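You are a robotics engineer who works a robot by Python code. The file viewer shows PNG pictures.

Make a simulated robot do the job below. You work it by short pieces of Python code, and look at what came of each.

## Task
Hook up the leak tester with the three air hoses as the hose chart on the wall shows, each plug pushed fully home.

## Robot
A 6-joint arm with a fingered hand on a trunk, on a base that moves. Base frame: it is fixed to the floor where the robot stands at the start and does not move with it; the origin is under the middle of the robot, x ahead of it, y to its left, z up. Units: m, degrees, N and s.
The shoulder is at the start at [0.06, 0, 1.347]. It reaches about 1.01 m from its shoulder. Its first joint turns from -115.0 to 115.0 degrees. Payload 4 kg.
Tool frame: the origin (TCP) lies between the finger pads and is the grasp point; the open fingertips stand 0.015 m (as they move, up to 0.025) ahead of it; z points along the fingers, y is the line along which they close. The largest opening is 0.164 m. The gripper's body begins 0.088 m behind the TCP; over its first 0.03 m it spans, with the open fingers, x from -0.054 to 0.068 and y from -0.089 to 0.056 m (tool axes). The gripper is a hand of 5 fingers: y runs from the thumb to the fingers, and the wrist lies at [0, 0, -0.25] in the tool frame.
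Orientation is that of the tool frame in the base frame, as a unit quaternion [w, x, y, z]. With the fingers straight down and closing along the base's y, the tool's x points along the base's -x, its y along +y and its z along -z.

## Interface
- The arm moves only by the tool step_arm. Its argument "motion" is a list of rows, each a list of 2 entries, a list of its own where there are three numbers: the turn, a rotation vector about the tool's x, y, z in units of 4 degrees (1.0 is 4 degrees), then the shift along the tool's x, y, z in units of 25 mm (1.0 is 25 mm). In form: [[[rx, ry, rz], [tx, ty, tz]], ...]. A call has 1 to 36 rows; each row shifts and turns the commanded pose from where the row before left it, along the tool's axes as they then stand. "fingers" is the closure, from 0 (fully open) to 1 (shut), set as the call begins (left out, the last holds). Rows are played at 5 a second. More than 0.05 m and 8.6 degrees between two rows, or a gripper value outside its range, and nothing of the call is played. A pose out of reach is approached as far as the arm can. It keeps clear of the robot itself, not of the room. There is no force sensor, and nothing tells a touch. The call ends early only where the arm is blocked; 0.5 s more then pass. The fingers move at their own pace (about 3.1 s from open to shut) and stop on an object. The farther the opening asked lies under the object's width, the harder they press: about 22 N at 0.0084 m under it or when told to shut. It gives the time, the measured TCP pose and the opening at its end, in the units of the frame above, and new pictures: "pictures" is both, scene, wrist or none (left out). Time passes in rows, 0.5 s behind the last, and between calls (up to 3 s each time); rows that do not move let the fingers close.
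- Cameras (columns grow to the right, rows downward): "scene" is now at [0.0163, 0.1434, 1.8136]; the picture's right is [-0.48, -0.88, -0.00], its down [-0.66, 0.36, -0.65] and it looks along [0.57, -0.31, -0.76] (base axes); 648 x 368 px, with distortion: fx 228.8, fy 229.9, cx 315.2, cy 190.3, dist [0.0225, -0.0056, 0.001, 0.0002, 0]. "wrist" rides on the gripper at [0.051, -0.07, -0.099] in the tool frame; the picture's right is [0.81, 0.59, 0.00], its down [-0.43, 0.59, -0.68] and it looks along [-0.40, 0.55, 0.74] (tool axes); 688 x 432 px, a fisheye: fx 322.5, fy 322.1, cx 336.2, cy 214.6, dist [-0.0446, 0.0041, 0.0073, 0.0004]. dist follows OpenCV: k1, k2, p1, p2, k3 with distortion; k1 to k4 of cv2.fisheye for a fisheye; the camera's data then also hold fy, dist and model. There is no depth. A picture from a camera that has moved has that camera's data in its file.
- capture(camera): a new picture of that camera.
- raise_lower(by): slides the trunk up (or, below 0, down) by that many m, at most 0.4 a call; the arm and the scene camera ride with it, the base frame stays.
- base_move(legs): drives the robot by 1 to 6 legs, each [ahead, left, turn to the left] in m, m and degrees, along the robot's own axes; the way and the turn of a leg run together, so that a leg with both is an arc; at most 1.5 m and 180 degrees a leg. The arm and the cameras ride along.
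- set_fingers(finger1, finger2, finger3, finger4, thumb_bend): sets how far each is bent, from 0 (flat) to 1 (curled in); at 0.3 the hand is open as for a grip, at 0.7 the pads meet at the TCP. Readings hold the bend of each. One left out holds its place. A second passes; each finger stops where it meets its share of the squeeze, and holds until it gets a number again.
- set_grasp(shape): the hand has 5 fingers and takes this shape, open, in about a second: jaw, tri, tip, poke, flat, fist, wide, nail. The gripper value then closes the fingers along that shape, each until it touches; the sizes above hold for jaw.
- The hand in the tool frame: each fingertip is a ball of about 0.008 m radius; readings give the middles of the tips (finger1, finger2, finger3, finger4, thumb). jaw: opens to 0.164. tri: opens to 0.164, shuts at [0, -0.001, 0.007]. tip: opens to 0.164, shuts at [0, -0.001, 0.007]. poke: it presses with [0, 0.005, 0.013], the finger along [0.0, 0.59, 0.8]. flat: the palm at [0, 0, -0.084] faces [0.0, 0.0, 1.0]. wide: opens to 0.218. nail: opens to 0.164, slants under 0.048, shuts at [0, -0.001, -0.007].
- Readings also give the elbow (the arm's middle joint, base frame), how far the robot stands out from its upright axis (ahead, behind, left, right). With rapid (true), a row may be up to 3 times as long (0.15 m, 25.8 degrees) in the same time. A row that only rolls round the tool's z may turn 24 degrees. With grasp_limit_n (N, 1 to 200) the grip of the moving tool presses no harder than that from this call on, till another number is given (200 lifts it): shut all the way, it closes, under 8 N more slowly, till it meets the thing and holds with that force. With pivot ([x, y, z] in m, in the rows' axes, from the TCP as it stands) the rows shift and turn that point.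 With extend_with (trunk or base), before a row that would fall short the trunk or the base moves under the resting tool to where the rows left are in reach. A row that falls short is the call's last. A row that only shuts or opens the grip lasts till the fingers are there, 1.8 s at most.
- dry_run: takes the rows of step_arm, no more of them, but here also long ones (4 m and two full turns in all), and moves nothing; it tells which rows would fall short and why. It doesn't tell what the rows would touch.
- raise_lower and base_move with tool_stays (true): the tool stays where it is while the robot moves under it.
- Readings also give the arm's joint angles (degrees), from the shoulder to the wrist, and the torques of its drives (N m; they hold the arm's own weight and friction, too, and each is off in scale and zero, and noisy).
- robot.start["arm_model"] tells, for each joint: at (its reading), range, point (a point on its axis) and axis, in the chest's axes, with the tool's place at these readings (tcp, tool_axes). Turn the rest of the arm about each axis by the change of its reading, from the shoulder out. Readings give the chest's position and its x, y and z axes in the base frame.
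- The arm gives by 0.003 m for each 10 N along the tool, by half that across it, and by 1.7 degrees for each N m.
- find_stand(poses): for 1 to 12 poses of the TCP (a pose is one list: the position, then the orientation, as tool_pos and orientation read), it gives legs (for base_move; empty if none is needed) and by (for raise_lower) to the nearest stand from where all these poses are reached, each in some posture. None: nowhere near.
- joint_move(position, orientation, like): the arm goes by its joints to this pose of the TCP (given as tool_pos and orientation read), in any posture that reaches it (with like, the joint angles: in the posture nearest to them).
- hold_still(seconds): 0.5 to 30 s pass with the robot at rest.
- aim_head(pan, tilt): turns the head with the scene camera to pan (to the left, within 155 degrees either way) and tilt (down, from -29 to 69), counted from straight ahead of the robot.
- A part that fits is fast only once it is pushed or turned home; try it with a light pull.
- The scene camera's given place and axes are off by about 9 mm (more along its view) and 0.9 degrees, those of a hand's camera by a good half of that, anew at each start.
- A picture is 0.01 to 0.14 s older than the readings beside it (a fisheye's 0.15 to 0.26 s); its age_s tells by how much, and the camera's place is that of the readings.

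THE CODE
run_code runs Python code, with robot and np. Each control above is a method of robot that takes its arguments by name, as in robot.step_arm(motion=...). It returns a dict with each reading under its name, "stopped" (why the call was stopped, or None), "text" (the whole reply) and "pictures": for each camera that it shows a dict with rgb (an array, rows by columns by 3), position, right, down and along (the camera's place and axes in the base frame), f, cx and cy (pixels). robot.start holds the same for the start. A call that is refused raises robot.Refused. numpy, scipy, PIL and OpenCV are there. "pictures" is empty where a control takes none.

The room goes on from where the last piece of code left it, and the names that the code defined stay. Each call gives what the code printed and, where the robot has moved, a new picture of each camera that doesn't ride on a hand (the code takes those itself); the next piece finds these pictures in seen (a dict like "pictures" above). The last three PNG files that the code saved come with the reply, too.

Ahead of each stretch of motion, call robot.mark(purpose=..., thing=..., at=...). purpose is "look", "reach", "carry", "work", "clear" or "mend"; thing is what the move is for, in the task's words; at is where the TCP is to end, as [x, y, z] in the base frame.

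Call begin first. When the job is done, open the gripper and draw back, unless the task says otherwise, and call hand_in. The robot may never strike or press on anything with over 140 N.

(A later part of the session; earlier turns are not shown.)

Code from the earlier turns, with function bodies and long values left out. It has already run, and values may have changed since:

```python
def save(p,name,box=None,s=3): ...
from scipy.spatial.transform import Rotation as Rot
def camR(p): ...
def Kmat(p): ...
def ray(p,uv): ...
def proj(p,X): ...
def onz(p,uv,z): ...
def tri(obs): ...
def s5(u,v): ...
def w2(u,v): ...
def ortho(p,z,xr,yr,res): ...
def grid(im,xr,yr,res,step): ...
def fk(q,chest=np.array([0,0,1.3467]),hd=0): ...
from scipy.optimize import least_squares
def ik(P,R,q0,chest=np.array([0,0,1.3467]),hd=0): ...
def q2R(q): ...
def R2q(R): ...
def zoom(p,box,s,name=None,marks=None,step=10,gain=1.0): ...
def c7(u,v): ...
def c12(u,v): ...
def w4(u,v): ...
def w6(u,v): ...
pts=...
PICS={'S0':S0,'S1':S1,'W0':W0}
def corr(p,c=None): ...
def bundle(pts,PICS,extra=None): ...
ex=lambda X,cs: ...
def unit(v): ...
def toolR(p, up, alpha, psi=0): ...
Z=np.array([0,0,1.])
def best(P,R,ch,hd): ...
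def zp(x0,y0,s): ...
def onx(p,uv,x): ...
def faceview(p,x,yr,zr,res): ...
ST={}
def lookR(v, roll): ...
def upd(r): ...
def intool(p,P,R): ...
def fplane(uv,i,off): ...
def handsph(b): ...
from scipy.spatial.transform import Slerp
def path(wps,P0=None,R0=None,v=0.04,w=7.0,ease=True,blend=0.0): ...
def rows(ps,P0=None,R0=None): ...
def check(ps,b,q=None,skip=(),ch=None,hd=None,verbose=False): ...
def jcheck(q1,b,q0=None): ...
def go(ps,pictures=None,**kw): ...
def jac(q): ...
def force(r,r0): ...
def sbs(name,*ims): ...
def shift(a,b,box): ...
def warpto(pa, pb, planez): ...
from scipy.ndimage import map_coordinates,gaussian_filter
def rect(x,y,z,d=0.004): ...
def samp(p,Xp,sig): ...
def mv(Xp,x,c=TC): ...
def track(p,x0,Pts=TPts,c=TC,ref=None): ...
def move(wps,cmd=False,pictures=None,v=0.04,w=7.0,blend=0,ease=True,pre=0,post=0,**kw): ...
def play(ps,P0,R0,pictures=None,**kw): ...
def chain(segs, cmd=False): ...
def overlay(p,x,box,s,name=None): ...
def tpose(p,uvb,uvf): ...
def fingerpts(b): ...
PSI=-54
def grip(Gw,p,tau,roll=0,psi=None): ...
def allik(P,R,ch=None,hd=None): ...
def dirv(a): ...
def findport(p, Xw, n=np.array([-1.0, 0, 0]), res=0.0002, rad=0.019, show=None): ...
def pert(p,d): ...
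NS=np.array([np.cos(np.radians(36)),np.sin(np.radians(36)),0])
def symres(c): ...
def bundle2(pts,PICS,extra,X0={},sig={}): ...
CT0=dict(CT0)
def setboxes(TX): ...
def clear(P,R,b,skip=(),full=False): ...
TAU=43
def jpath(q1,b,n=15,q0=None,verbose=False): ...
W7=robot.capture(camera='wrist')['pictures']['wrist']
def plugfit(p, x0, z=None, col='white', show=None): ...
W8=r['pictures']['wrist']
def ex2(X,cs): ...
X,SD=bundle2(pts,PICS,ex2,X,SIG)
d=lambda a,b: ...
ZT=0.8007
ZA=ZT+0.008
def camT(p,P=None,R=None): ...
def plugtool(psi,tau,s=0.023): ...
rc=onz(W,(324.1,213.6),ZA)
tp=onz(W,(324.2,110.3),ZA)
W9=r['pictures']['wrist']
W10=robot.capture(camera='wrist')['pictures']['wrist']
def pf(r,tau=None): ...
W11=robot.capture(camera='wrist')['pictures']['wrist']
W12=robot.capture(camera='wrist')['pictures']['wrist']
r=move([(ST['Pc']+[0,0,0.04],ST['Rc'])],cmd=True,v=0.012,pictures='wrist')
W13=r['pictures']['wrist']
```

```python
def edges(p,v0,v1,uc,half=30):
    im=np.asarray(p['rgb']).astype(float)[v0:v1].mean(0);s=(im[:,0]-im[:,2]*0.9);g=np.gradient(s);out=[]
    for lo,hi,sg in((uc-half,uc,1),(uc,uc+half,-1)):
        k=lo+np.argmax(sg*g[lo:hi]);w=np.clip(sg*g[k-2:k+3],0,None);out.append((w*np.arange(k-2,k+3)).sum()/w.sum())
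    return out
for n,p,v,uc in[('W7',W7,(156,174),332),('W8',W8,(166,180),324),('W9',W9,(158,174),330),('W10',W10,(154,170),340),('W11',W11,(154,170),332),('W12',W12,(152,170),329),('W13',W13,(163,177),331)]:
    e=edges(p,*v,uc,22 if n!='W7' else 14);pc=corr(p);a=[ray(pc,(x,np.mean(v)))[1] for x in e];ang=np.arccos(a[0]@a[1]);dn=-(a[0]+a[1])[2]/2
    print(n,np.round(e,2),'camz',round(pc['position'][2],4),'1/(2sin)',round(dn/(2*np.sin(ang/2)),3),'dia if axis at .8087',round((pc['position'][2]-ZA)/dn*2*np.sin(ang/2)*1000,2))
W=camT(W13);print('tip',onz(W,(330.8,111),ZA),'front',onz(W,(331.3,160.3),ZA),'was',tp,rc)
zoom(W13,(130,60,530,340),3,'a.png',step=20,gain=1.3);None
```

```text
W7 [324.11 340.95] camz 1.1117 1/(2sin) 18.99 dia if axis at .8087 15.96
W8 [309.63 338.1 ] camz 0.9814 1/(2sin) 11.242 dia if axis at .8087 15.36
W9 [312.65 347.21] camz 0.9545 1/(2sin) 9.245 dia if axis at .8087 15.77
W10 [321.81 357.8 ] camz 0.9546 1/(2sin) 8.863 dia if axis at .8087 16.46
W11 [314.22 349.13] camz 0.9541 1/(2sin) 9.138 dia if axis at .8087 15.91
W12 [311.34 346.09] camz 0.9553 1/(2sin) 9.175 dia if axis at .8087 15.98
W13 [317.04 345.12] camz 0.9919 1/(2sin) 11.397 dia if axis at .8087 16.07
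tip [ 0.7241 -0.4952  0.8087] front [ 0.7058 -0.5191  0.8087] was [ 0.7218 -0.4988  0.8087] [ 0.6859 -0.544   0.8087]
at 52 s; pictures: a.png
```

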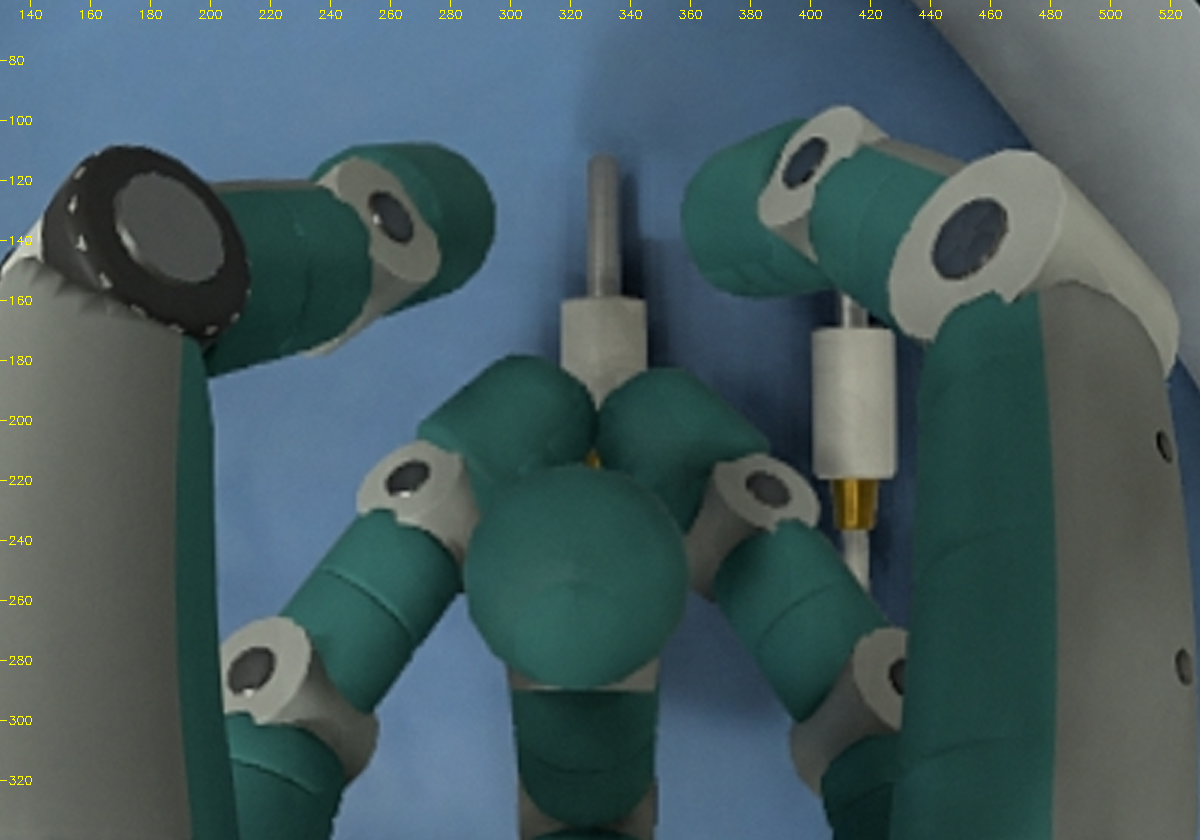

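```python
W=camT(W13);tp=onz(W,(330.8,111),ZA);fc=onz(W,(331.1,160.3),ZA);pd=unit(tp-fc);print(pd)
robot.mark(purpose='mend',thing='plug of the white hose (grip it anew)',at=(fc-0.018*pd+[0,0,0.008]).tolist())
r=upd(robot.set_fingers(finger2=0.615,finger4=0.615));pf(r)
pd=dirv(52);Gw=fc-0.019*pd;Pg,Rg=grip(Gw,pd,TAU)
r=move([(Pg+[0,0,0.008],Rg)],v=0.012,pictures='wrist',grasp_limit_n=6);o=pf(r);W14=r['pictures']['wrist']
print(np.array(r['fingertips'])@ST['R'].T+ST['P'])
zoom(W14,(230,60,430,260),5,'a.png',step=20,marks=proj(corr(CT0),np.array(r['fingertips'])),gain=1.3);None
```

```text
[0.6106 0.7919 0.    ]
bend [0.57, 0.61, 1.0, 0.62, 0.57] sep 48.4 | f,l,u mm: f2 [-0.4 24.5 -3.4] f4 [ -2.4 -23.8  -2.4] f1 [24.  19.6 24.3] th [ 24.8 -20.6  22.7]
t 54.3 stop None P [ 0.6923 -0.5335  0.8272] err mm [-1.1  1.3  2. ] deg [ 0.1 -0.1 -0.3] q [27.1 89.   0.  54.9 49.8 60.4  4.9] 
   tq [-0.12, -28.19, -0.24, -6.51, 0.65, 0.66, -0.22] bend [0.57, 0.61, 1.0, 0.61, 0.57] w 0.0261
bend [0.57, 0.61, 1.0, 0.61, 0.57] sep 50.2 | f,l,u mm: f2 [-2.7 25.9 -1.9] f4 [ -1.9 -24.3  -2.4] f1 [24.  19.6 24.3] th [ 24.8 -20.6  22.7]
[[ 0.7231 -0.5262  0.8431]
 [ 0.7115 -0.551   0.8169]
 [ 0.6818 -0.5463  0.8753]
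 [ 0.6727 -0.5192  0.8163]
 [ 0.6921 -0.5006  0.8415]]
at 54 s; pictures: scene, a.png
```

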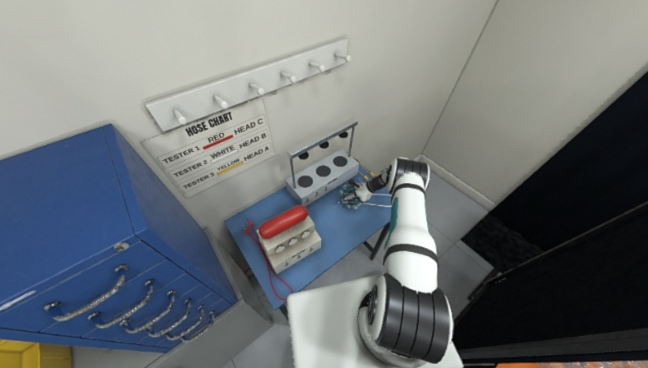

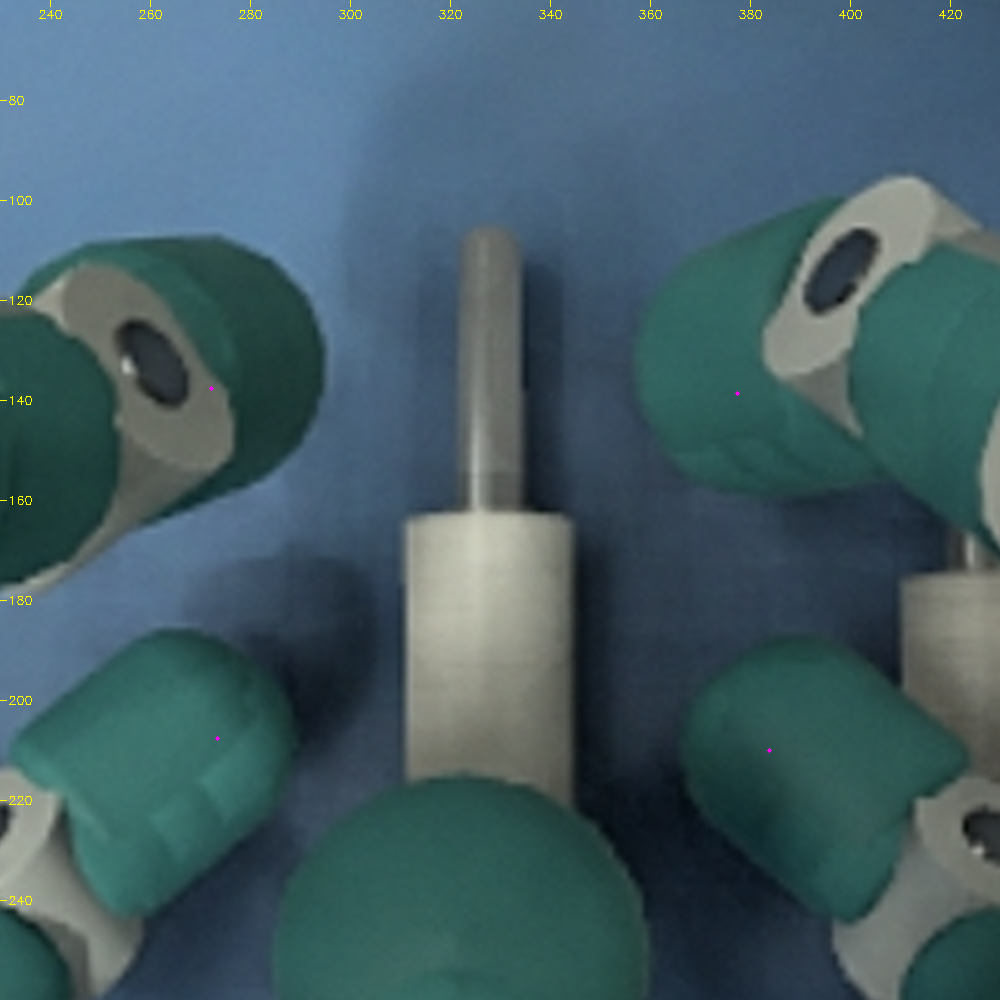

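```python
def pdist(p,v0,v1,uc,half=22):
    e=edges(p,v0,v1,uc,half);pc=corr(CT0);a=[ray(pc,(x,(v0+v1-1)/2))[1] for x in e];ang=np.arccos(a[0]@a[1]);D=0.008/np.sin(ang/2)
    Xa=pc['position']+unit(a[0]+a[1])*D;return Xa,np.round(e,2)
def topf(Xa,tau=None):
    tau=np.radians(TAU if tau is None else tau);e=np.array([np.cos(np.radians(PSI)),np.sin(np.radians(PSI)),0]);G,p=plugtool(PSI,np.degrees(tau));u=np.sin(tau)*e-np.cos(tau)*Z
    return ((Xa-G)@np.array([p,NS,u]).T*1000).round(1)
for p,v,uc in[(W9,(158,180),330),(W12,(152,174),329),(W14,(168,190),328),(W14,(190,212),328)]:
    Xa,e=pdist(p,*v,uc);print(topf(Xa),e)
r=move([(ST['Pc']-[0,0,0.009],ST['Rc'])],cmd=True,v=0.005,pictures='wrist');pf(r);Wa=r['pictures']['wrist'];print(topf(pdist(Wa,166,190,328)[0]))
r=upd(robot.set_fingers(finger2=0.678,finger4=0.678));pf(r);print(r['tool_pos'],r['joint torques'])
W15=robot.capture(camera='wrist')['pictures']['wrist'];print(topf(pdist(W15,163,180,328)[0]))
sbs('a.png',zoom(Wa,(260,70,400,250),5,step=20,gain=1.3),zoom(W15,(260,70,400,250),5,step=20,marks=proj(corr(CT0),np.array(r['fingertips'])),gain=1.3))
```

```text
[16.2  1.4 -4. ] [312.29 347.23]
[19.1  0.8 -4.4] [311.34 346.09]
[12.2  0.4 -9.9] [311.03 344.68]
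[  1.7   0.5 -10.8] [311.14 344.74]
t 55.2 stop None P [ 0.6933 -0.5353  0.8182] err mm [-0.1 -0.5  2. ] deg [-0.1 -0.1 -0.5] q [27.2 90.6  0.  53.  49.7 60.5  5.1] 
   tq [-0.64, -25.69, -0.48, -6.6, 0.42, 0.33, -0.18] bend [0.57, 0.62, 1.0, 0.62, 0.57] w 0.0261
bend [0.57, 0.62, 1.0, 0.62, 0.57] sep 46.7 | f,l,u mm: f2 [-1.7 22.8 -0.9] f4 [ -1.1 -23.8   0.7] f1 [24.  19.6 24.3] th [ 24.8 -20.6  22.7]
[12.  -0.2 -3.8]
bend [0.57, 0.63, 1.0, 0.63, 0.57] sep 43.2 | f,l,u mm: f2 [-1.1 21.6 -0.6] f4 [ -1.3 -21.6  -0.1] f1 [24.  19.6 24.3] th [ 24.8 -20.6  22.7]
[0.6937, -0.5349, 0.8182] [-0.07, -25.78, -0.44, -6.21, 0.34, 0.34, -0.19]
[15.  -1.  -3.5]
at 56 s; pictures: scene, a.png
```

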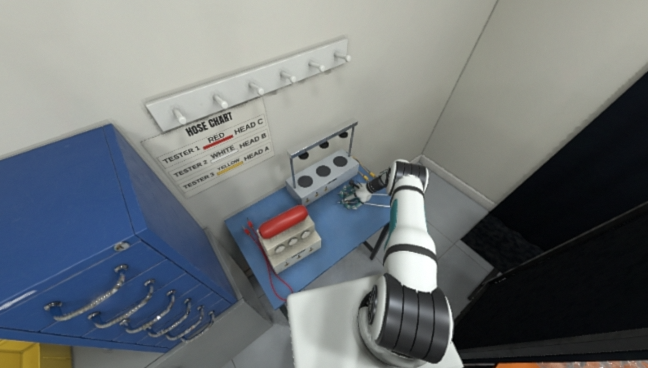

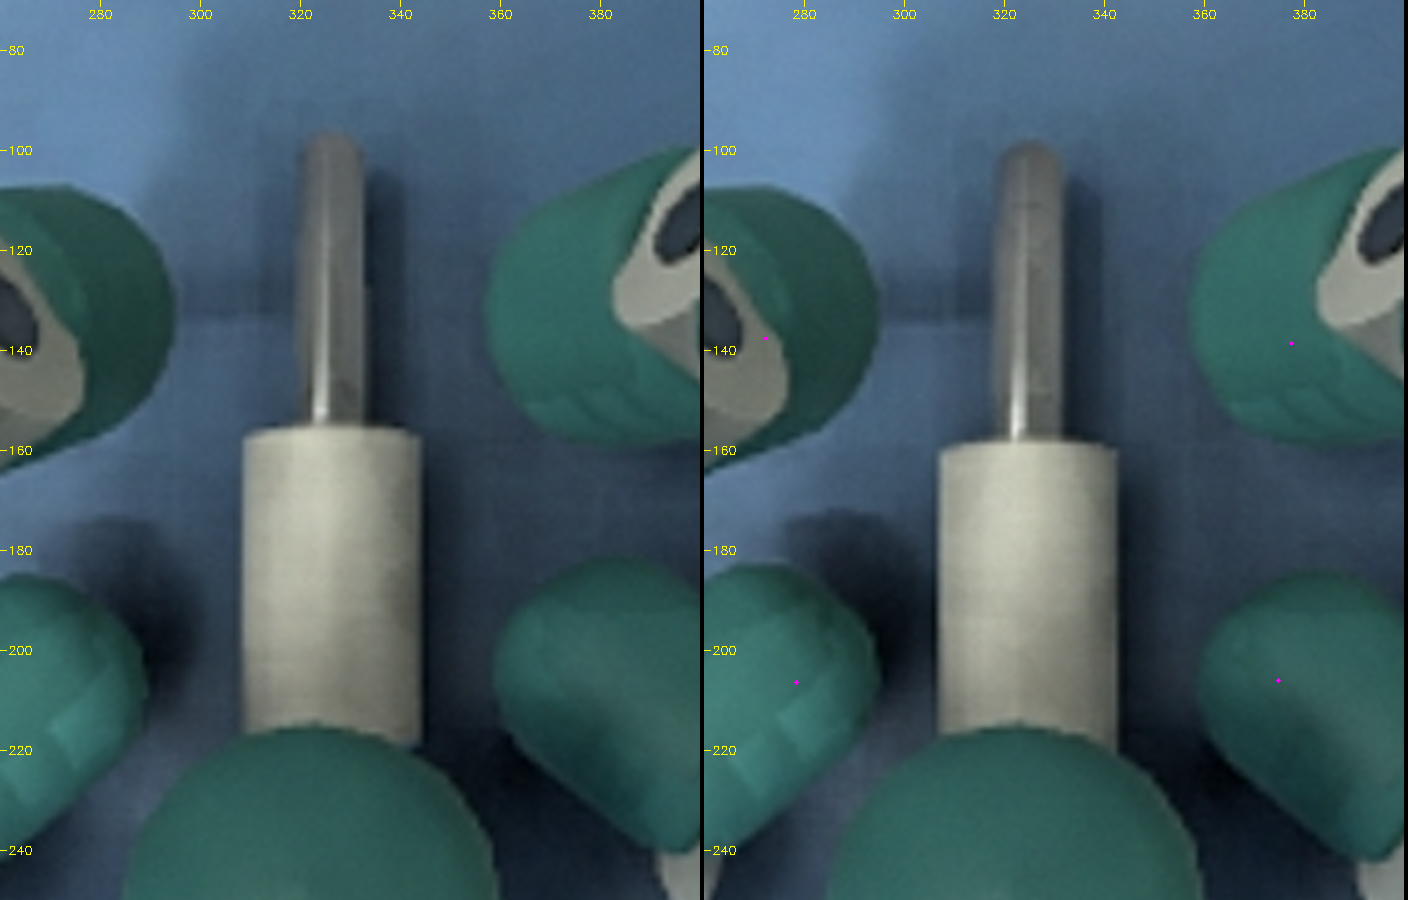

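```python
r=upd(robot.hold_still(seconds=1.0));pf(r);print(r['time'],r['tool_pos'],r['joint torques'])
W16=robot.capture(camera='wrist')['pictures']['wrist'];print(topf(pdist(W16,163,180,328)[0]))
zoom(W16,(240,70,420,250),5,'a.png',step=20,marks=proj(corr(CT0),np.array(r['fingertips'])),gain=1.3);None
```

```text
bend [0.57, 0.63, 1.0, 0.63, 0.57] sep 44.0 | f,l,u mm: f2 [-1.1 21.6 -0.6] f4 [ -2.4 -22.4  -0.4] f1 [24.  19.6 24.3] th [ 24.8 -20.6  22.7]
57.2 [0.6937, -0.5349, 0.8182] [-0.01, -25.84, -0.22, -6.2, 0.28, 0.36, -0.16]
[15.  -1.  -3.5]
at 57 s; pictures: scene, a.png
```

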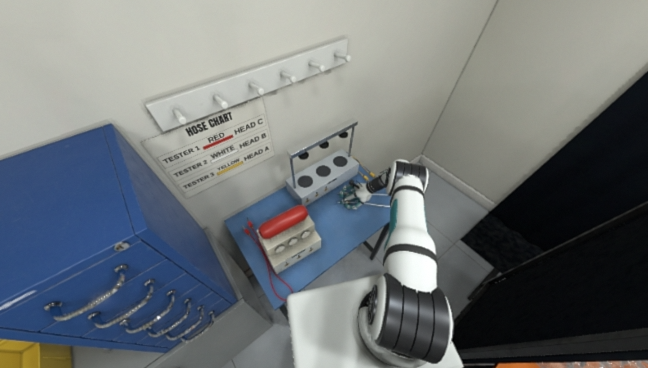

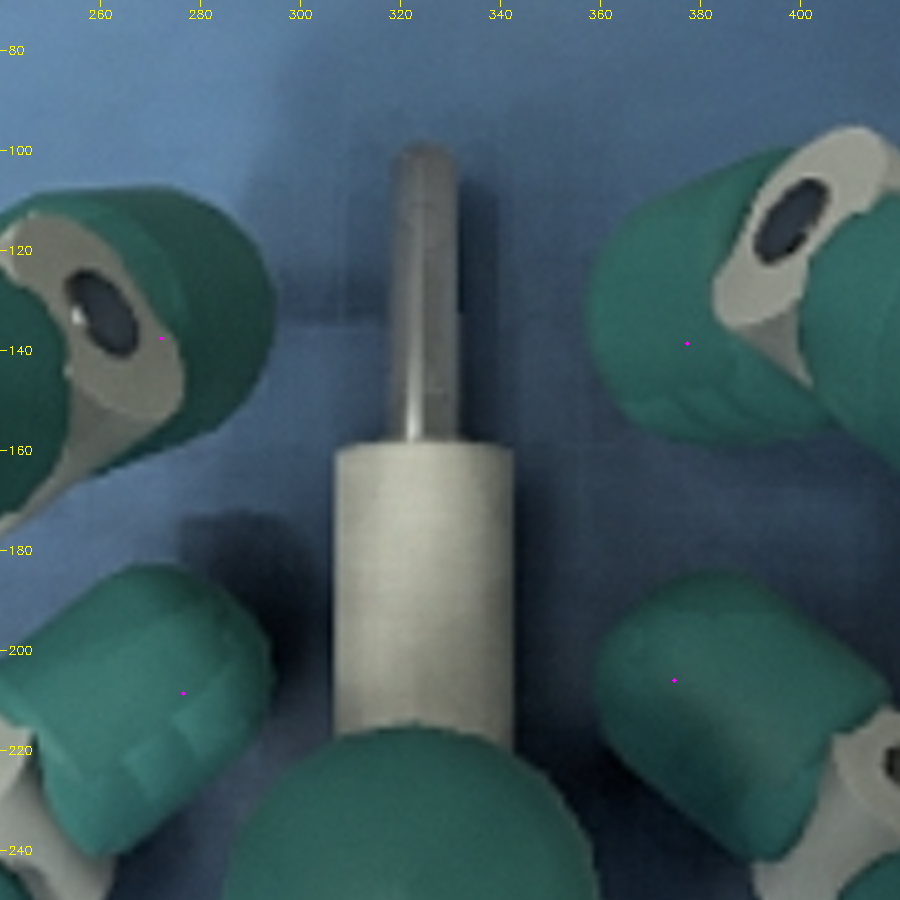

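```python
r=move([(ST['Pc']+[0,0,0.0012],ST['Rc'])],cmd=True,post=5,pictures='wrist');pf(r);W16=r['pictures']['wrist'];print(topf(pdist(W16,163,180,328)[0]))
zoom(W16,(240,70,420,250),5,'a.png',step=20,marks=proj(corr(CT0),np.array(r['fingertips'])),gain=1.3);None
```

```text
t 58.9 stop None P [ 0.6934 -0.5363  0.819 ] err mm [-0.  -1.5  1.6] deg [ 0.  -0.1 -0.4] q [27.1 90.6  0.  52.9 49.6 60.7  5.4] 
   tq [0.28, -26.96, -0.32, -7.03, 0.47, 0.44, -0.22] bend [0.57, 0.63, 1.0, 0.64, 0.57] w 0.026
bend [0.57, 0.63, 1.0, 0.64, 0.57] sep 39.5 | f,l,u mm: f2 [-2.7 19.8 -0.8] f4 [ -2.5 -19.7  -1.5] f1 [24.  19.6 24.3] th [ 24.8 -20.6  22.7]
[15.  -1.  -3.9]
at 59 s; pictures: scene, a.png
```

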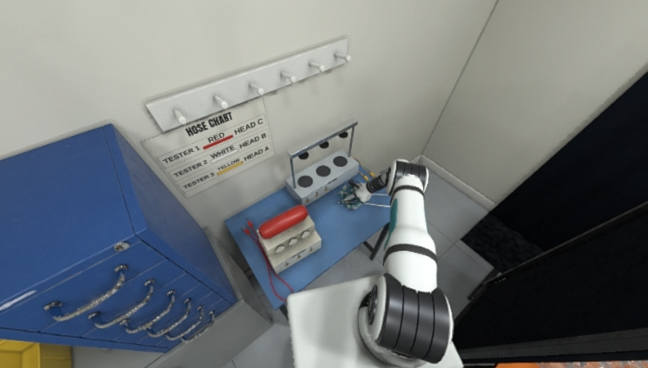

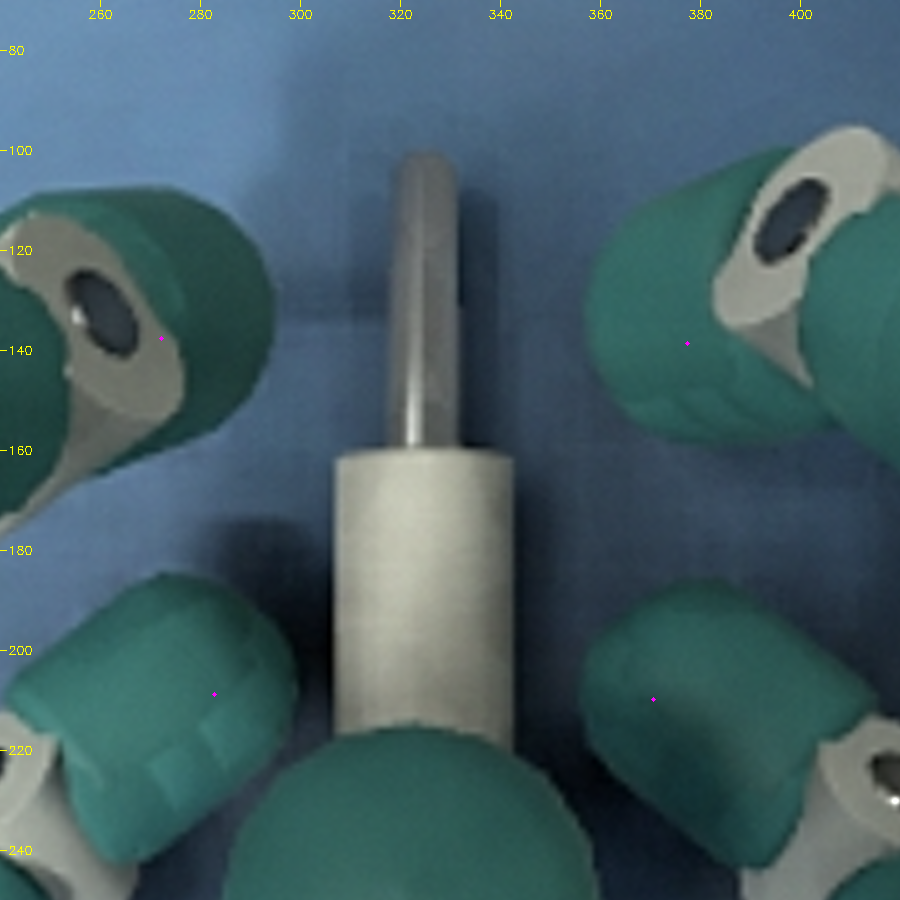

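```python
r=move([(ST['Pc']+[0,0,0.0004],ST['Rc'])],cmd=True,grasp_limit_n=12)
r=upd(robot.set_fingers(finger2=0.682,finger4=0.682));pf(r);print(r['time'],r['tool_pos'],r['joint torques'])
W16=robot.capture(camera='wrist')['pictures']['wrist'];print(topf(pdist(W16,163,176,328)[0]))
zoom(W16,(240,70,420,250),5,'a.png',step=20,marks=proj(corr(CT0),np.array(r['fingertips'])),gain=1.3);None
```

```text
t 59.6 stop None P [ 0.6934 -0.5363  0.819 ] err mm [-0.  -1.5  1.2] deg [ 0.  -0.1 -0.4] q [27.1 90.6  0.  52.9 49.6 60.7  5.4] 
   tq [0.41, -27.49, -0.29, -6.51, 0.44, 0.42, -0.19] bend [0.57, 0.63, 1.0, 0.65, 0.57] w 0.026
bend [0.57, 0.65, 1.0, 0.67, 0.57] sep 27.9 | f,l,u mm: f2 [ 0.8 15.6 -1. ] f4 [  1.4 -12.2   0.8] f1 [24.  19.6 24.3] th [ 24.8 -20.6  22.7]
61.0 [0.6926, -0.5352, 0.8198] [-0.15, -26.58, -0.38, -6.69, 0.48, 0.37, -0.15]
[16.   1.7 -4.3]
at 61 s; pictures: scene, a.png
```

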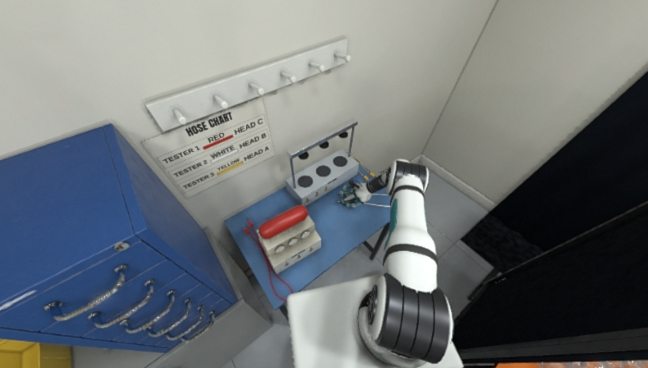

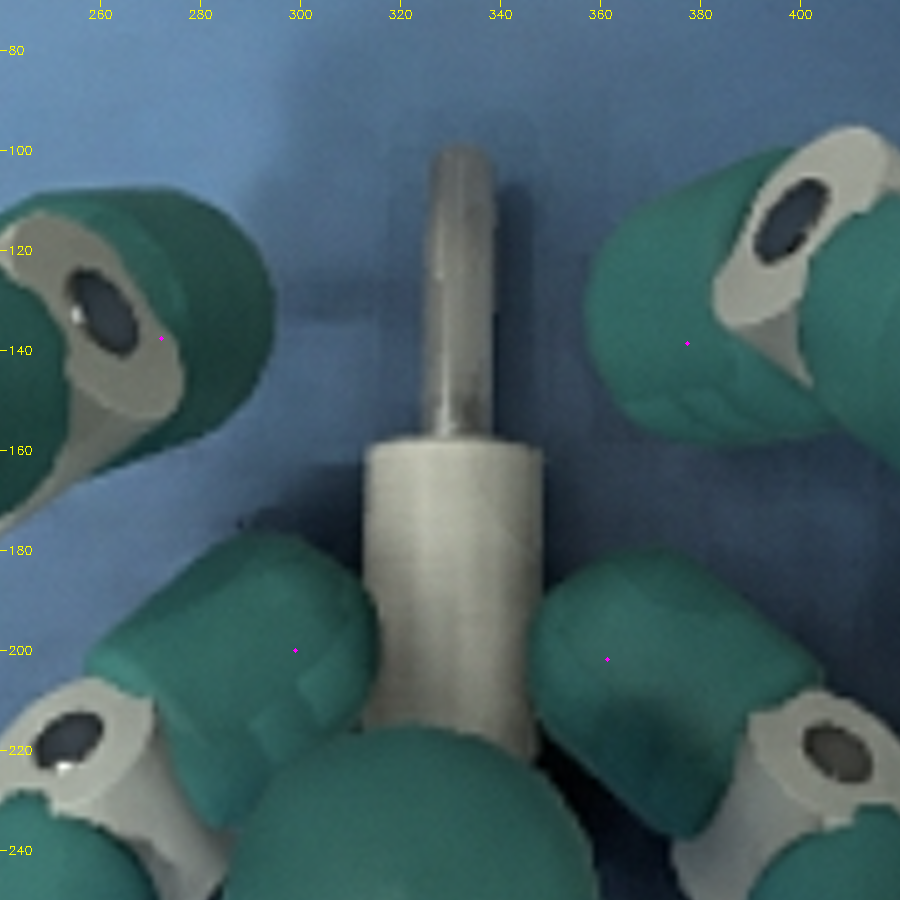

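```python
robot.mark(purpose='carry',thing='plug of the white hose to head B',at=[0.73,-0.4235,0.848])
r=move([(ST['Pc']+[0,0,0.025],ST['Rc'])],cmd=True,v=0.008,pictures='wrist');pf(r);W17=r['pictures']['wrist'];print(topf(pdist(W17,163,176,328)[0]))
sbs('a.png',zoom(W16,(270,60,390,240),6,step=20,gain=1.3),zoom(W17,(270,60,390,240),6,step=20,gain=1.3))
```

```text
t 62.3 stop None P [ 0.6938 -0.535   0.8435] err mm [ 0.4 -0.2  0.7] deg [-0.  -0.2 -0.4] q [27.1 86.2  0.  57.7 49.8 60.3  4.9] 
   tq [0.54, -27.45, -0.4, -7.16, 0.51, 0.82, -0.13] bend [0.57, 0.67, 1.0, 0.67, 0.57] w 0.026
bend [0.57, 0.67, 1.0, 0.67, 0.57] sep 27.1 | f,l,u mm: f2 [ 0.8 13.  -0.1] f4 [  3.2 -13.9   2.2] f1 [24.  19.6 24.3] th [ 24.8 -20.6  22.7]
[15.3  1.6  1.1]
at 62 s; pictures: scene, a.png
```

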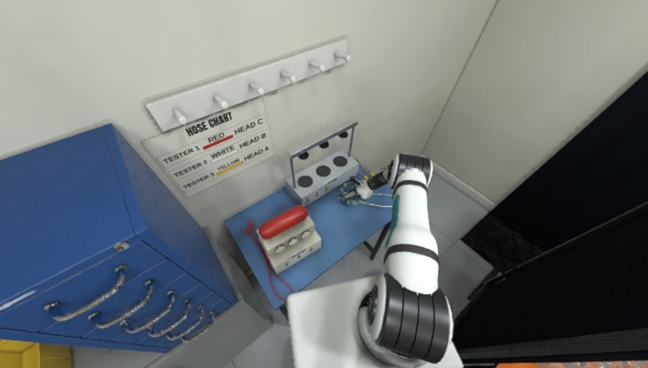

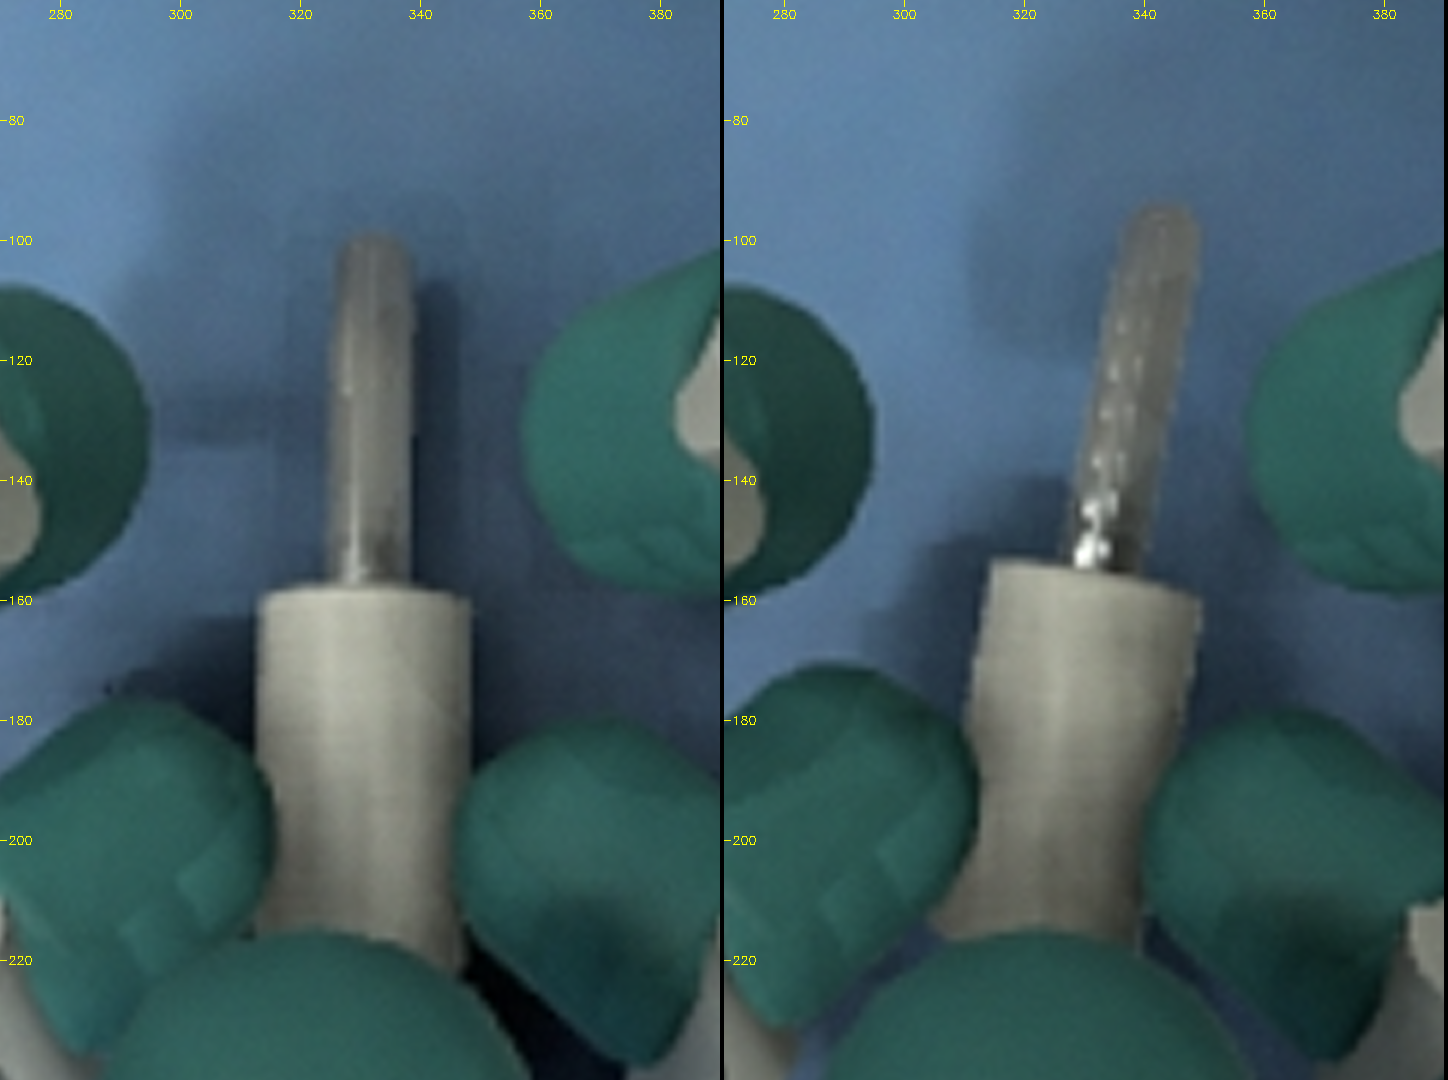

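```python
LB,LN,RB,RN=0.028,0.0294,0.008,0.003
def pframe(tau=None):
    tau=np.radians(TAU if tau is None else tau);e=np.array([np.cos(np.radians(PSI)),np.sin(np.radians(PSI)),0]);G,p=plugtool(PSI,np.degrees(tau));return G,np.array([p,NS,np.sin(tau)*e-np.cos(tau)*Z]).T
def plugpose(x):
    # x: front-face centre f,l,u (mm), yaw to the right, pitch up (deg) -> tool frame
    G,M=pframe();y,t=np.radians(x[3:5]);return G+M@(np.array(x[:3])/1000),M@np.array([np.cos(t)*np.cos(y),np.cos(t)*np.sin(y),np.sin(t)])
def silh(F,d,o,back=0.009,body=True):
    s=unit(np.cross(d,o-F));up=np.cross(s,d);h=(o-F)@up;P=[];N=[];K=[]
    for sg in(-1,1):
        if body:
          for t in np.linspace(0.0015,back,7):
            k=RB/h;P.append(F-d*t+RB*(sg*s*np.sqrt(1-k*k)+up*k));N.append(sg*s);K.append(0)
          for a in np.radians([32,40,48,56]):
            P.append(F+RB*(sg*s*np.sin(a)+up*np.cos(a)));N.append(d);K.append(1)
        for t in np.linspace(0.005,LN-0.006,8):
            P.append(F+d*t+RN*sg*s);N.append(sg*s);K.append(2)
    c=F+d*(LN-RN);v=unit(c-o);fw=unit(d-(d@v)*v)
    for a in np.radians([-20,-10,0,10,20]):
        n=fw*np.cos(a)+s*np.sin(a);P.append(c+RN*n);N.append(n);K.append(3)
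    return np.array(P),np.array(N),np.array(K)
def fitplug(p,x0,name=None,back=0.009,body=True,prior=None,rng=(5,3,2,1.5),box=(280,60,380,220)):
    C=corr(CT0);im=np.asarray(p['rgb']).astype(float);G=[gaussian_filter(im[...,k],0.5) for k in range(3)];x=np.array(x0,float)
    for R_ in rng:
        P,N,K=silh(*plugpose(x),C['position'],back,body);uv=proj(C,P);n=proj(C,P+N*1e-4)-uv;n/=np.linalg.norm(n,axis=1)[:,None]
        ts=np.arange(-R_-1,R_+1.01,0.25);tg=[];wt=[]
        for u,m in zip(uv,n):
            tv=np.array([-m[1],m[0]]);pr=np.mean([np.stack([map_coordinates(g,[u[1]+ts*m[1]+k*tv[1],u[0]+ts*m[0]+k*tv[0]],order=1) for g in G],1) for k in(-.7,0,.7)],0)
            cb=np.c_[pr.mean(1)*0.8,(pr[:,0]-pr[:,2])*1.3,(pr[:,0]-pr[:,1])*.7];g=np.linalg.norm(np.gradient(cb,axis=0),axis=1);k=4+np.argmax(g[4:-4]*np.exp(-0.5*(ts[4:-4]/(1.2*R_))**2));w=g[k-4:k+5]**2
            tg.append(u+m*(w@ts[k-4:k+5])/w.sum());wt.append(min(1,g[k]/2.5))
        tg=np.array(tg);wt=np.array(wt)
        def f(x):
            r=((proj(C,silh(*plugpose(x),C['position'],back,body)[0])-tg)*n).sum(1)*wt*np.array([1,1,.6,1])[K]/0.25
            return r if prior is None else np.r_[r,prior(x)]
        s=least_squares(f,x,loss='cauchy',f_scale=1.5);x=s.x
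    sd=np.sqrt(np.diag(np.linalg.pinv(s.jac.T@s.jac)));F,d=plugpose(x)
    print('plug f,l,u,yaw,pitch',x.round(1),'sd',sd.round(1),'tip',topf(F+d*LN),'rms',np.sqrt(np.mean(s.fun**2)).round(1))
    im=zoom(p,box,6,name,step=20,marks=proj(C,silh(F,d,C['position'],back,body)[0]),gain=1.3)
    return x,im
o=[fitplug(W9,[22,1.4,-4,0,0]),fitplug(W14,[19,0.5,-10,0,0]),fitplug(W15,[20,-1,-4,0,0]),fitplug(W16,[20,1.7,-4,1,0]),fitplug(W13,[22,2,-43,0,0]),fitplug(W17,[20,2.5,-1,10,0])]
sbs('a.png',o[3][1],o[5][1])
```

```text
plug f,l,u,yaw,pitch [23.5  1.4 -4.6 -0.   4.5] sd [0.2 0.  0.6 0.2 0.5] tip [52.8  1.3 -2.3] rms 0.5
plug f,l,u,yaw,pitch [ 19.7   0.3 -12.1  -0.2   4.3] sd [0.1 0.  0.6 0.2 0.6] tip [49.   0.2 -9.9] rms 0.3
plug f,l,u,yaw,pitch [19.6 -0.9 -1.3 -0.2  2.8] sd [0.1 0.  0.5 0.1 0.5] tip [49.  -1.   0.2] rms 0.4
plug f,l,u,yaw,pitch [19.6  1.9 -1.2  1.1  1.8] sd [0.1 0.  0.5 0.1 0.5] tip [49.   2.4 -0.3] rms 0.4
plug f,l,u,yaw,pitch [ 25.1   1.6 -37.   -0.9   1.2] sd [0.2 0.  0.8 0.2 0.6] tip [ 54.5   1.2 -36.4] rms 0.4
plug f,l,u,yaw,pitch [20.8  2.6  1.1 10.   7. ] sd [0.2 0.  0.6 0.2 0.6] tip [49.6  7.6  4.7] rms 0.8
at 62 s; pictures: a.png
```

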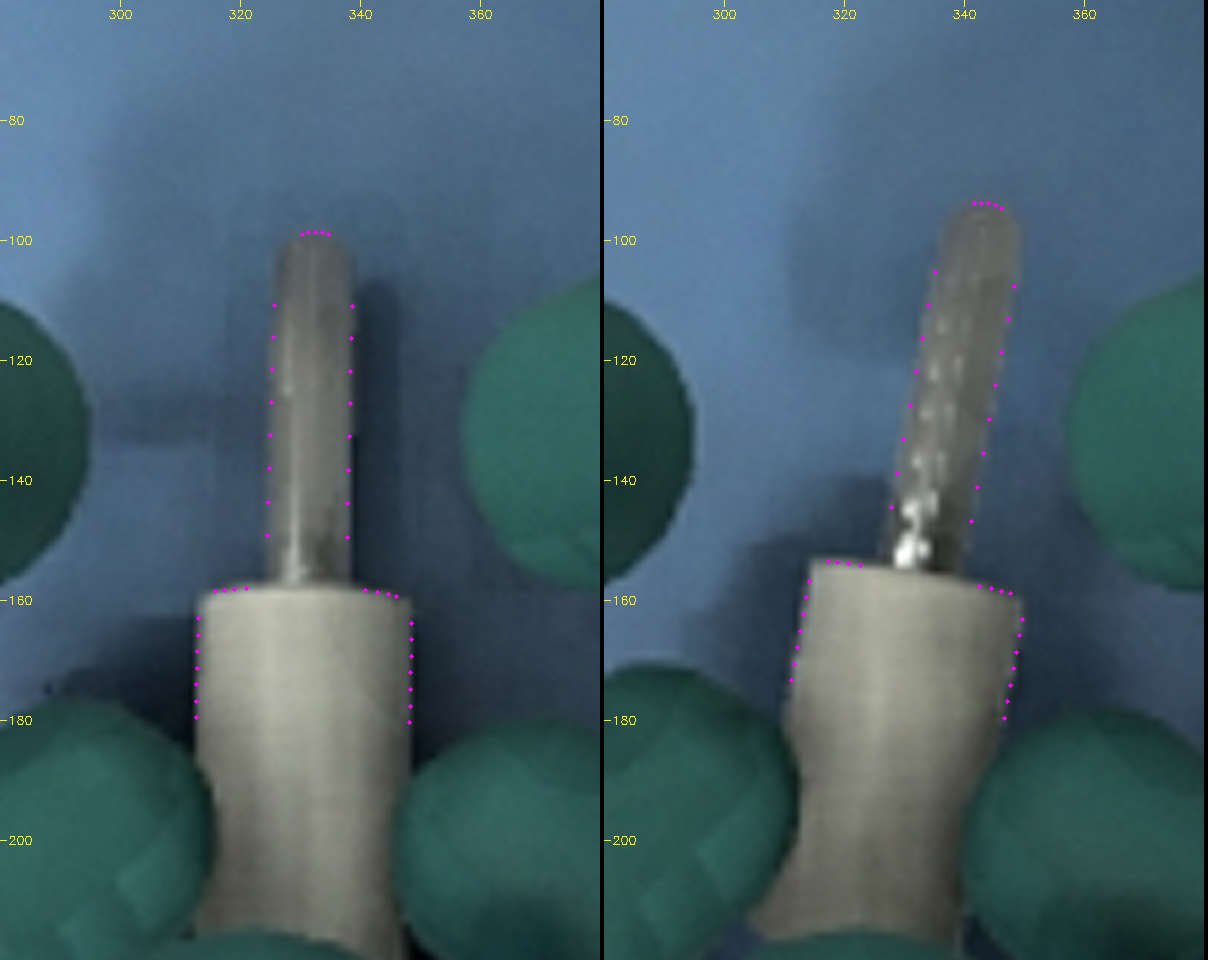

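```python
for LN in(0.0294,0.030):
  print(LN)
  for p,x0 in[(W9,[22,1.4,-1.3,0,0]),(W14,[19,0.5,-9.3,0,0]),(W15,[20,-1,-1.1,0,0]),(W16,[20,1.7,-2.3,1,0]),(W13,[22,2,-40.5,0,0]),(W8,[25,-1,-30,0,0])]:
    fitplug(p,x0,prior=lambda x:np.array([(x[2]-x0[2])/0.05]))
  fitplug(W17,[20,2.5,-1,10,0],prior=lambda x:np.array([(x[2]-19*np.radians(x[4])+1.3)/0.05]))
```

```text
0.0294
plug f,l,u,yaw,pitch [22.5  1.4 -1.3 -0.1  1.9] sd [0.  0.  0.1 0.2 0.3] tip [51.9  1.4 -0.3] rms 0.7
plug f,l,u,yaw,pitch [19.   0.4 -9.3 -0.3  2.1] sd [0.  0.  0.1 0.2 0.3] tip [48.4  0.2 -8.2] rms 0.5
plug f,l,u,yaw,pitch [19.6 -0.9 -1.1 -0.2  2.7] sd [0.  0.  0.  0.1 0.3] tip [48.9 -1.   0.3] rms 0.4
plug f,l,u,yaw,pitch [19.9  1.9 -2.3  1.1  2.5] sd [0.  0.  0.1 0.2 0.3] tip [49.2  2.4 -1. ] rms 0.5
plug f,l,u,yaw,pitch [ 25.9   1.6 -40.5  -0.9   3.4] sd [0.  0.1 0.1 0.2 0.4] tip [ 55.2   1.1 -38.8] rms 0.7
plug f,l,u,yaw,pitch [ 23.2  -2.1 -30.   -0.6   2.1] sd [0.  0.1 0.1 0.3 0.4] tip [ 52.5  -2.4 -28.9] rms 1.0
plug f,l,u,yaw,pitch [20.9  2.6  1.   9.9  7. ] sd [0.  0.  0.1 0.2 0.3] tip [49.6  7.6  4.6] rms 0.8
0.03
plug f,l,u,yaw,pitch [22.3  1.5 -1.3 -0.2 -0.2] sd [0.  0.  0.1 0.2 0.3] tip [52.3  1.4 -1.4] rms 0.7
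plug f,l,u,yaw,pitch [18.8  0.4 -9.3 -0.4 -0.4] sd [0.  0.  0.1 0.2 0.3] tip [48.8  0.2 -9.5] rms 0.9
plug f,l,u,yaw,pitch [19.3 -0.9 -1.1 -0.3  0.5] sd [0.  0.  0.  0.1 0.3] tip [49.3 -1.1 -0.9] rms 0.4
plug f,l,u,yaw,pitch [19.6  1.9 -2.3  1.   0.3] sd [0.  0.  0.1 0.2 0.3] tip [49.6  2.4 -2.1] rms 0.5
plug f,l,u,yaw,pitch [ 25.6   1.6 -40.5  -0.9   0.9] sd [0.  0.1 0.1 0.2 0.4] tip [ 55.6   1.1 -40. ] rms 0.7
plug f,l,u,yaw,pitch [ 22.9  -2.1 -30.   -0.6  -0.3] sd [0.  0.1 0.1 0.3 0.3] tip [ 52.9  -2.4 -30.2] rms 0.9
plug f,l,u,yaw,pitch [20.8  2.5  0.4  9.9  5. ] sd [0.  0.  0.1 0.2 0.3] tip [50.2  7.7  3. ] rms 0.9
at 62 s; pictures: none, as the robot has not moved
```

```python
LN=0.030
def pinchprior(u0=-1.3,fp=1.5,sd=0.1): return lambda x:np.array([(x[2]-(x[0]-fp)*np.tan(np.radians(x[4]))-u0)/sd])
XP,_=fitplug(W17,[20,2.5,0,10,4],prior=pinchprior())
def handfor(x,tipw,dw,roll=0):
    F,d=plugpose(x);G,M=pframe();up=unit(M[:,2]-(M[:,2]@d)*d);dw=unit(dw);uw=Rot.from_rotvec(dw*np.radians(roll)).apply(unit(Z-dw[2]*dw))
    R=np.array([dw,uw,np.cross(dw,uw)]).T@np.array([d,up,np.cross(d,up)]);return np.array(tipw)-R@(F+d*LN),R
Pb,Rb=handfor(XP,X['pB']-[0.05,0,0],[1,0,0])
Pm=0.5*(ST['P']+Pb)+[-0.005,0,0.012];Rm_=Slerp([0,1],Rot.from_matrix([ST['R'],Rb]))(0.5).as_matrix()
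ps,P0,R0=chain([([(Pm,Rm_),(Pb,Rb)],dict(v=0.025,w=5,blend=2))]);check(ps,[.57,.67,1,.67,.57]);print(Pb)
print(ik(*handfor(XP,X['pB']+[0.03,0,0],[1,0,0]),[7,71,0,97,139,33,-25],ST['ch'],ST['hd']))
robot.mark(purpose='carry',thing='plug of the white hose to head B',at=Pb.tolist())
r=play(ps,P0,R0,'wrist');pf(r);W18=r['pictures']['wrist'];PICS['W18']=W18
zoom(W18,(130,0,530,300),3,'a.png',step=20,gain=1.2,marks=proj(camT(W18),np.array([X['pA'],X['pB'],X['pC']])));None
```

```text
plug f,l,u,yaw,pitch [20.8  2.5  0.4  9.9  5. ] sd [0.  0.  0.1 0.2 0.3] tip [50.2  7.7  3. ] rms 0.9
n 10 ikerr 0.0 dq 10 qend [ 14.  69.   0. 102. 120.  33. -22.] clear (0.0294, 'table', 'f2', 0)
[ 0.7017 -0.4247  0.8494]
(array([  8.1567,  72.0506,   0.    ,  90.1   , 112.5494,  27.8484,  -7.2797]), np.float64(3.9096770674468323e-13))
t 64.8 stop None P [ 0.7021 -0.424   0.8489] err mm [ 0.4  0.7 -0.5] deg [-0.2  0.1  0.2] q [ 13.9  68.3   0.  102.8 120.1  33.  -22.6] 
   tq [0.55, -23.71, -0.26, -2.86, 0.13, 0.91, -0.22] bend [0.57, 0.67, 1.0, 0.67, 0.57] w 0.026
bend [0.57, 0.67, 1.0, 0.67, 0.57] sep 26.9 | f,l,u mm: f2 [ 0.8 13.  -0.1] f4 [  2.4 -13.8   1.7] f1 [24.  19.6 24.3] th [ 24.8 -20.6  22.7]
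at 65 s; pictures: scene, a.png
```

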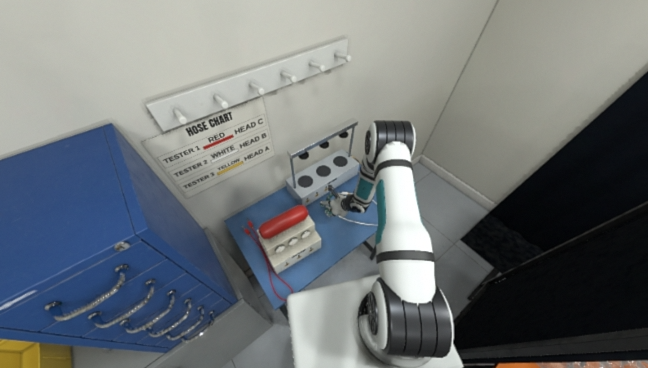

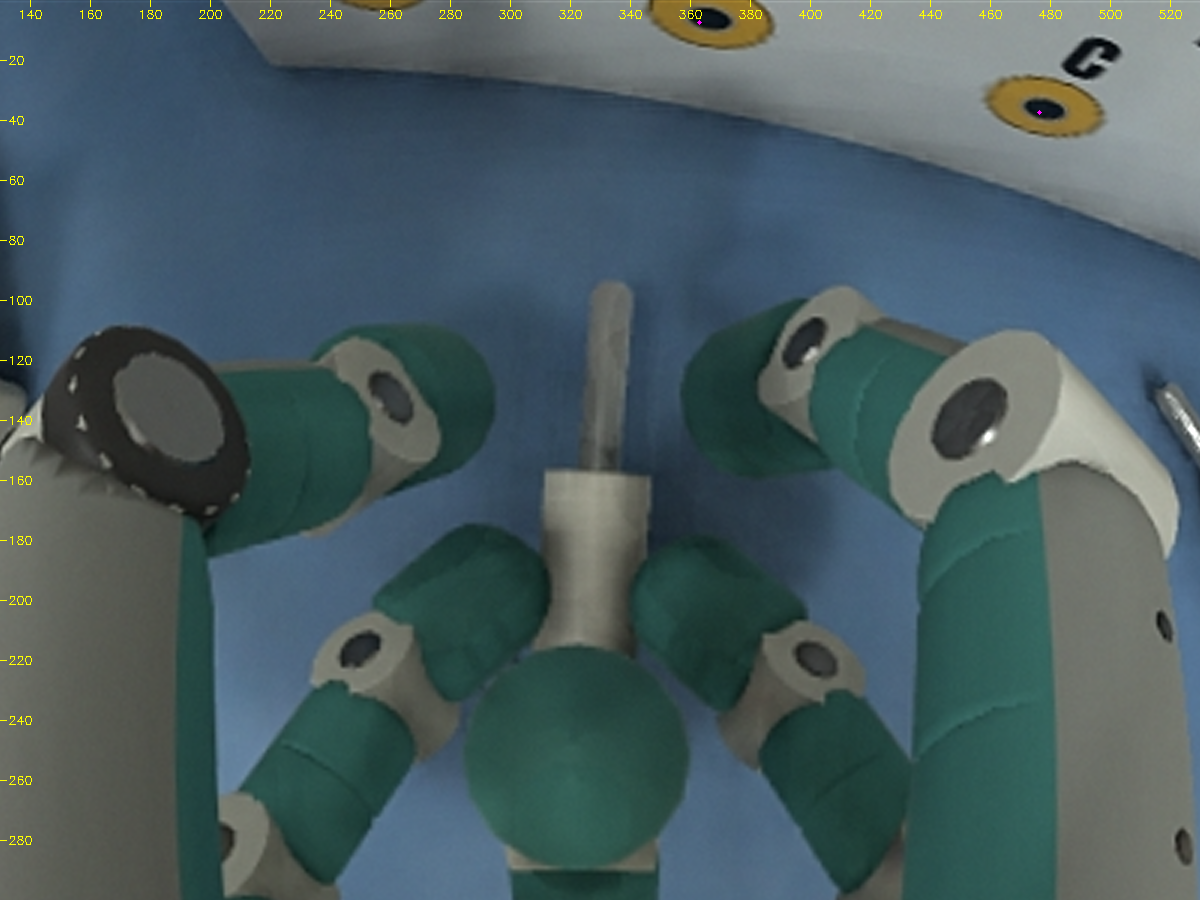

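```python
XP,im=fitplug(W18,[20,1,0,4,5],prior=pinchprior())
def seeport(p,Xw,n=np.array([-1.,0,0]),sh=None):
    q=dict(p);q['position']=ST['P']+ST['R']@CT0['position']
    for k in('right','down','along'):q[k]=ST['R']@CT0[k]
    uv,Xc,rr=findport(q,Xw,n,show=sh);print('port',Xc,'r',round(rr*1000,2),'uv',uv.round(1));return uv,Xc
sh=[];uvC,XC=seeport(W18,X['pC'],sh=sh);print(onx(camT(W18),(367.3,6.5),X['pB'][0]))
print('face bottom',[onz(camT(W18),uv,ZT) for uv in[(220,21.5),(330,31),(430,51.5),(520,82)]])
pts['pC'].append(('W18',tuple(uvC)));pts['pB'].append(('W18',(367.3,6.5)))
Pb,Rb=handfor(XP,X['pB']+[-0.008,-0.001,0],[1,0,0])
r=move([(Pb,Rb)],v=0.012,w=3,pictures='wrist');pf(r);W19=r['pictures']['wrist'];PICS['W19']=W19
XP,im=fitplug(W19,XP,prior=pinchprior());uvB,XB=seeport(W19,X['pB'],sh=sh);uvC,XC=seeport(W19,X['pC'],sh=sh);uvA,XA=seeport(W19,X['pA'],sh=sh)
F,d=plugpose(XP);print('tip world',ST['P']+ST['R']@(F+d*LN),ST['R']@d)
zoom(W19,(180,20,480,220),4,'a.png',step=20,gain=1.2);sbs('b.png',im,*sh)
```

```text
plug f,l,u,yaw,pitch [20.2  1.2  0.8  3.8  6.5] sd [0.  0.  0.1 0.2 0.2] tip [49.9  3.2  4.2] rms 0.8
port [ 0.8023 -0.4841  0.8419] r 10.18 uv [478.1  35.7]
[ 0.8027 -0.4255  0.8412]
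face bottom [array([ 0.8064, -0.3313,  0.8007]), array([ 0.805 , -0.4055,  0.8007]), array([ 0.805 , -0.4685,  0.8007]), array([ 0.8048, -0.5349,  0.8007])]
t 66.3 stop None P [ 0.7441 -0.4236  0.8486] err mm [-0.5  1.  -0.9] deg [-0.2  0.  -0. ] q [  8.6  68.9   0.   98.5 127.7  27.6 -18.7] 
   tq [0.18, -25.1, -0.34, -3.76, 0.16, 0.92, -0.2] bend [0.57, 0.67, 1.0, 0.67, 0.57] w 0.026
bend [0.57, 0.67, 1.0, 0.67, 0.57] sep 26.9 | f,l,u mm: f2 [ 0.8 13.  -0.1] f4 [  2.4 -13.8   1.7] f1 [24.  19.6 24.3] th [ 24.8 -20.6  22.7]
plug f,l,u,yaw,pitch [20.1  1.2  0.8  3.8  6.4] sd [0.  0.  0.1 0.2 0.3] tip [49.9  3.1  4.1] rms 0.8
port [ 0.8027 -0.4245  0.8407] r 10.12 uv [337.9  75.3]
port [ 0.8023 -0.4851  0.8402] r 10.32 uv [463.9  92.7]
port [ 0.8031 -0.3659  0.8411] r 10.02 uv [215.3  73.6]
tip world [ 0.7941 -0.4234  0.8385] [ 1.     -0.0002 -0.0023]
at 66 s; pictures: scene, a.png, b.png
```

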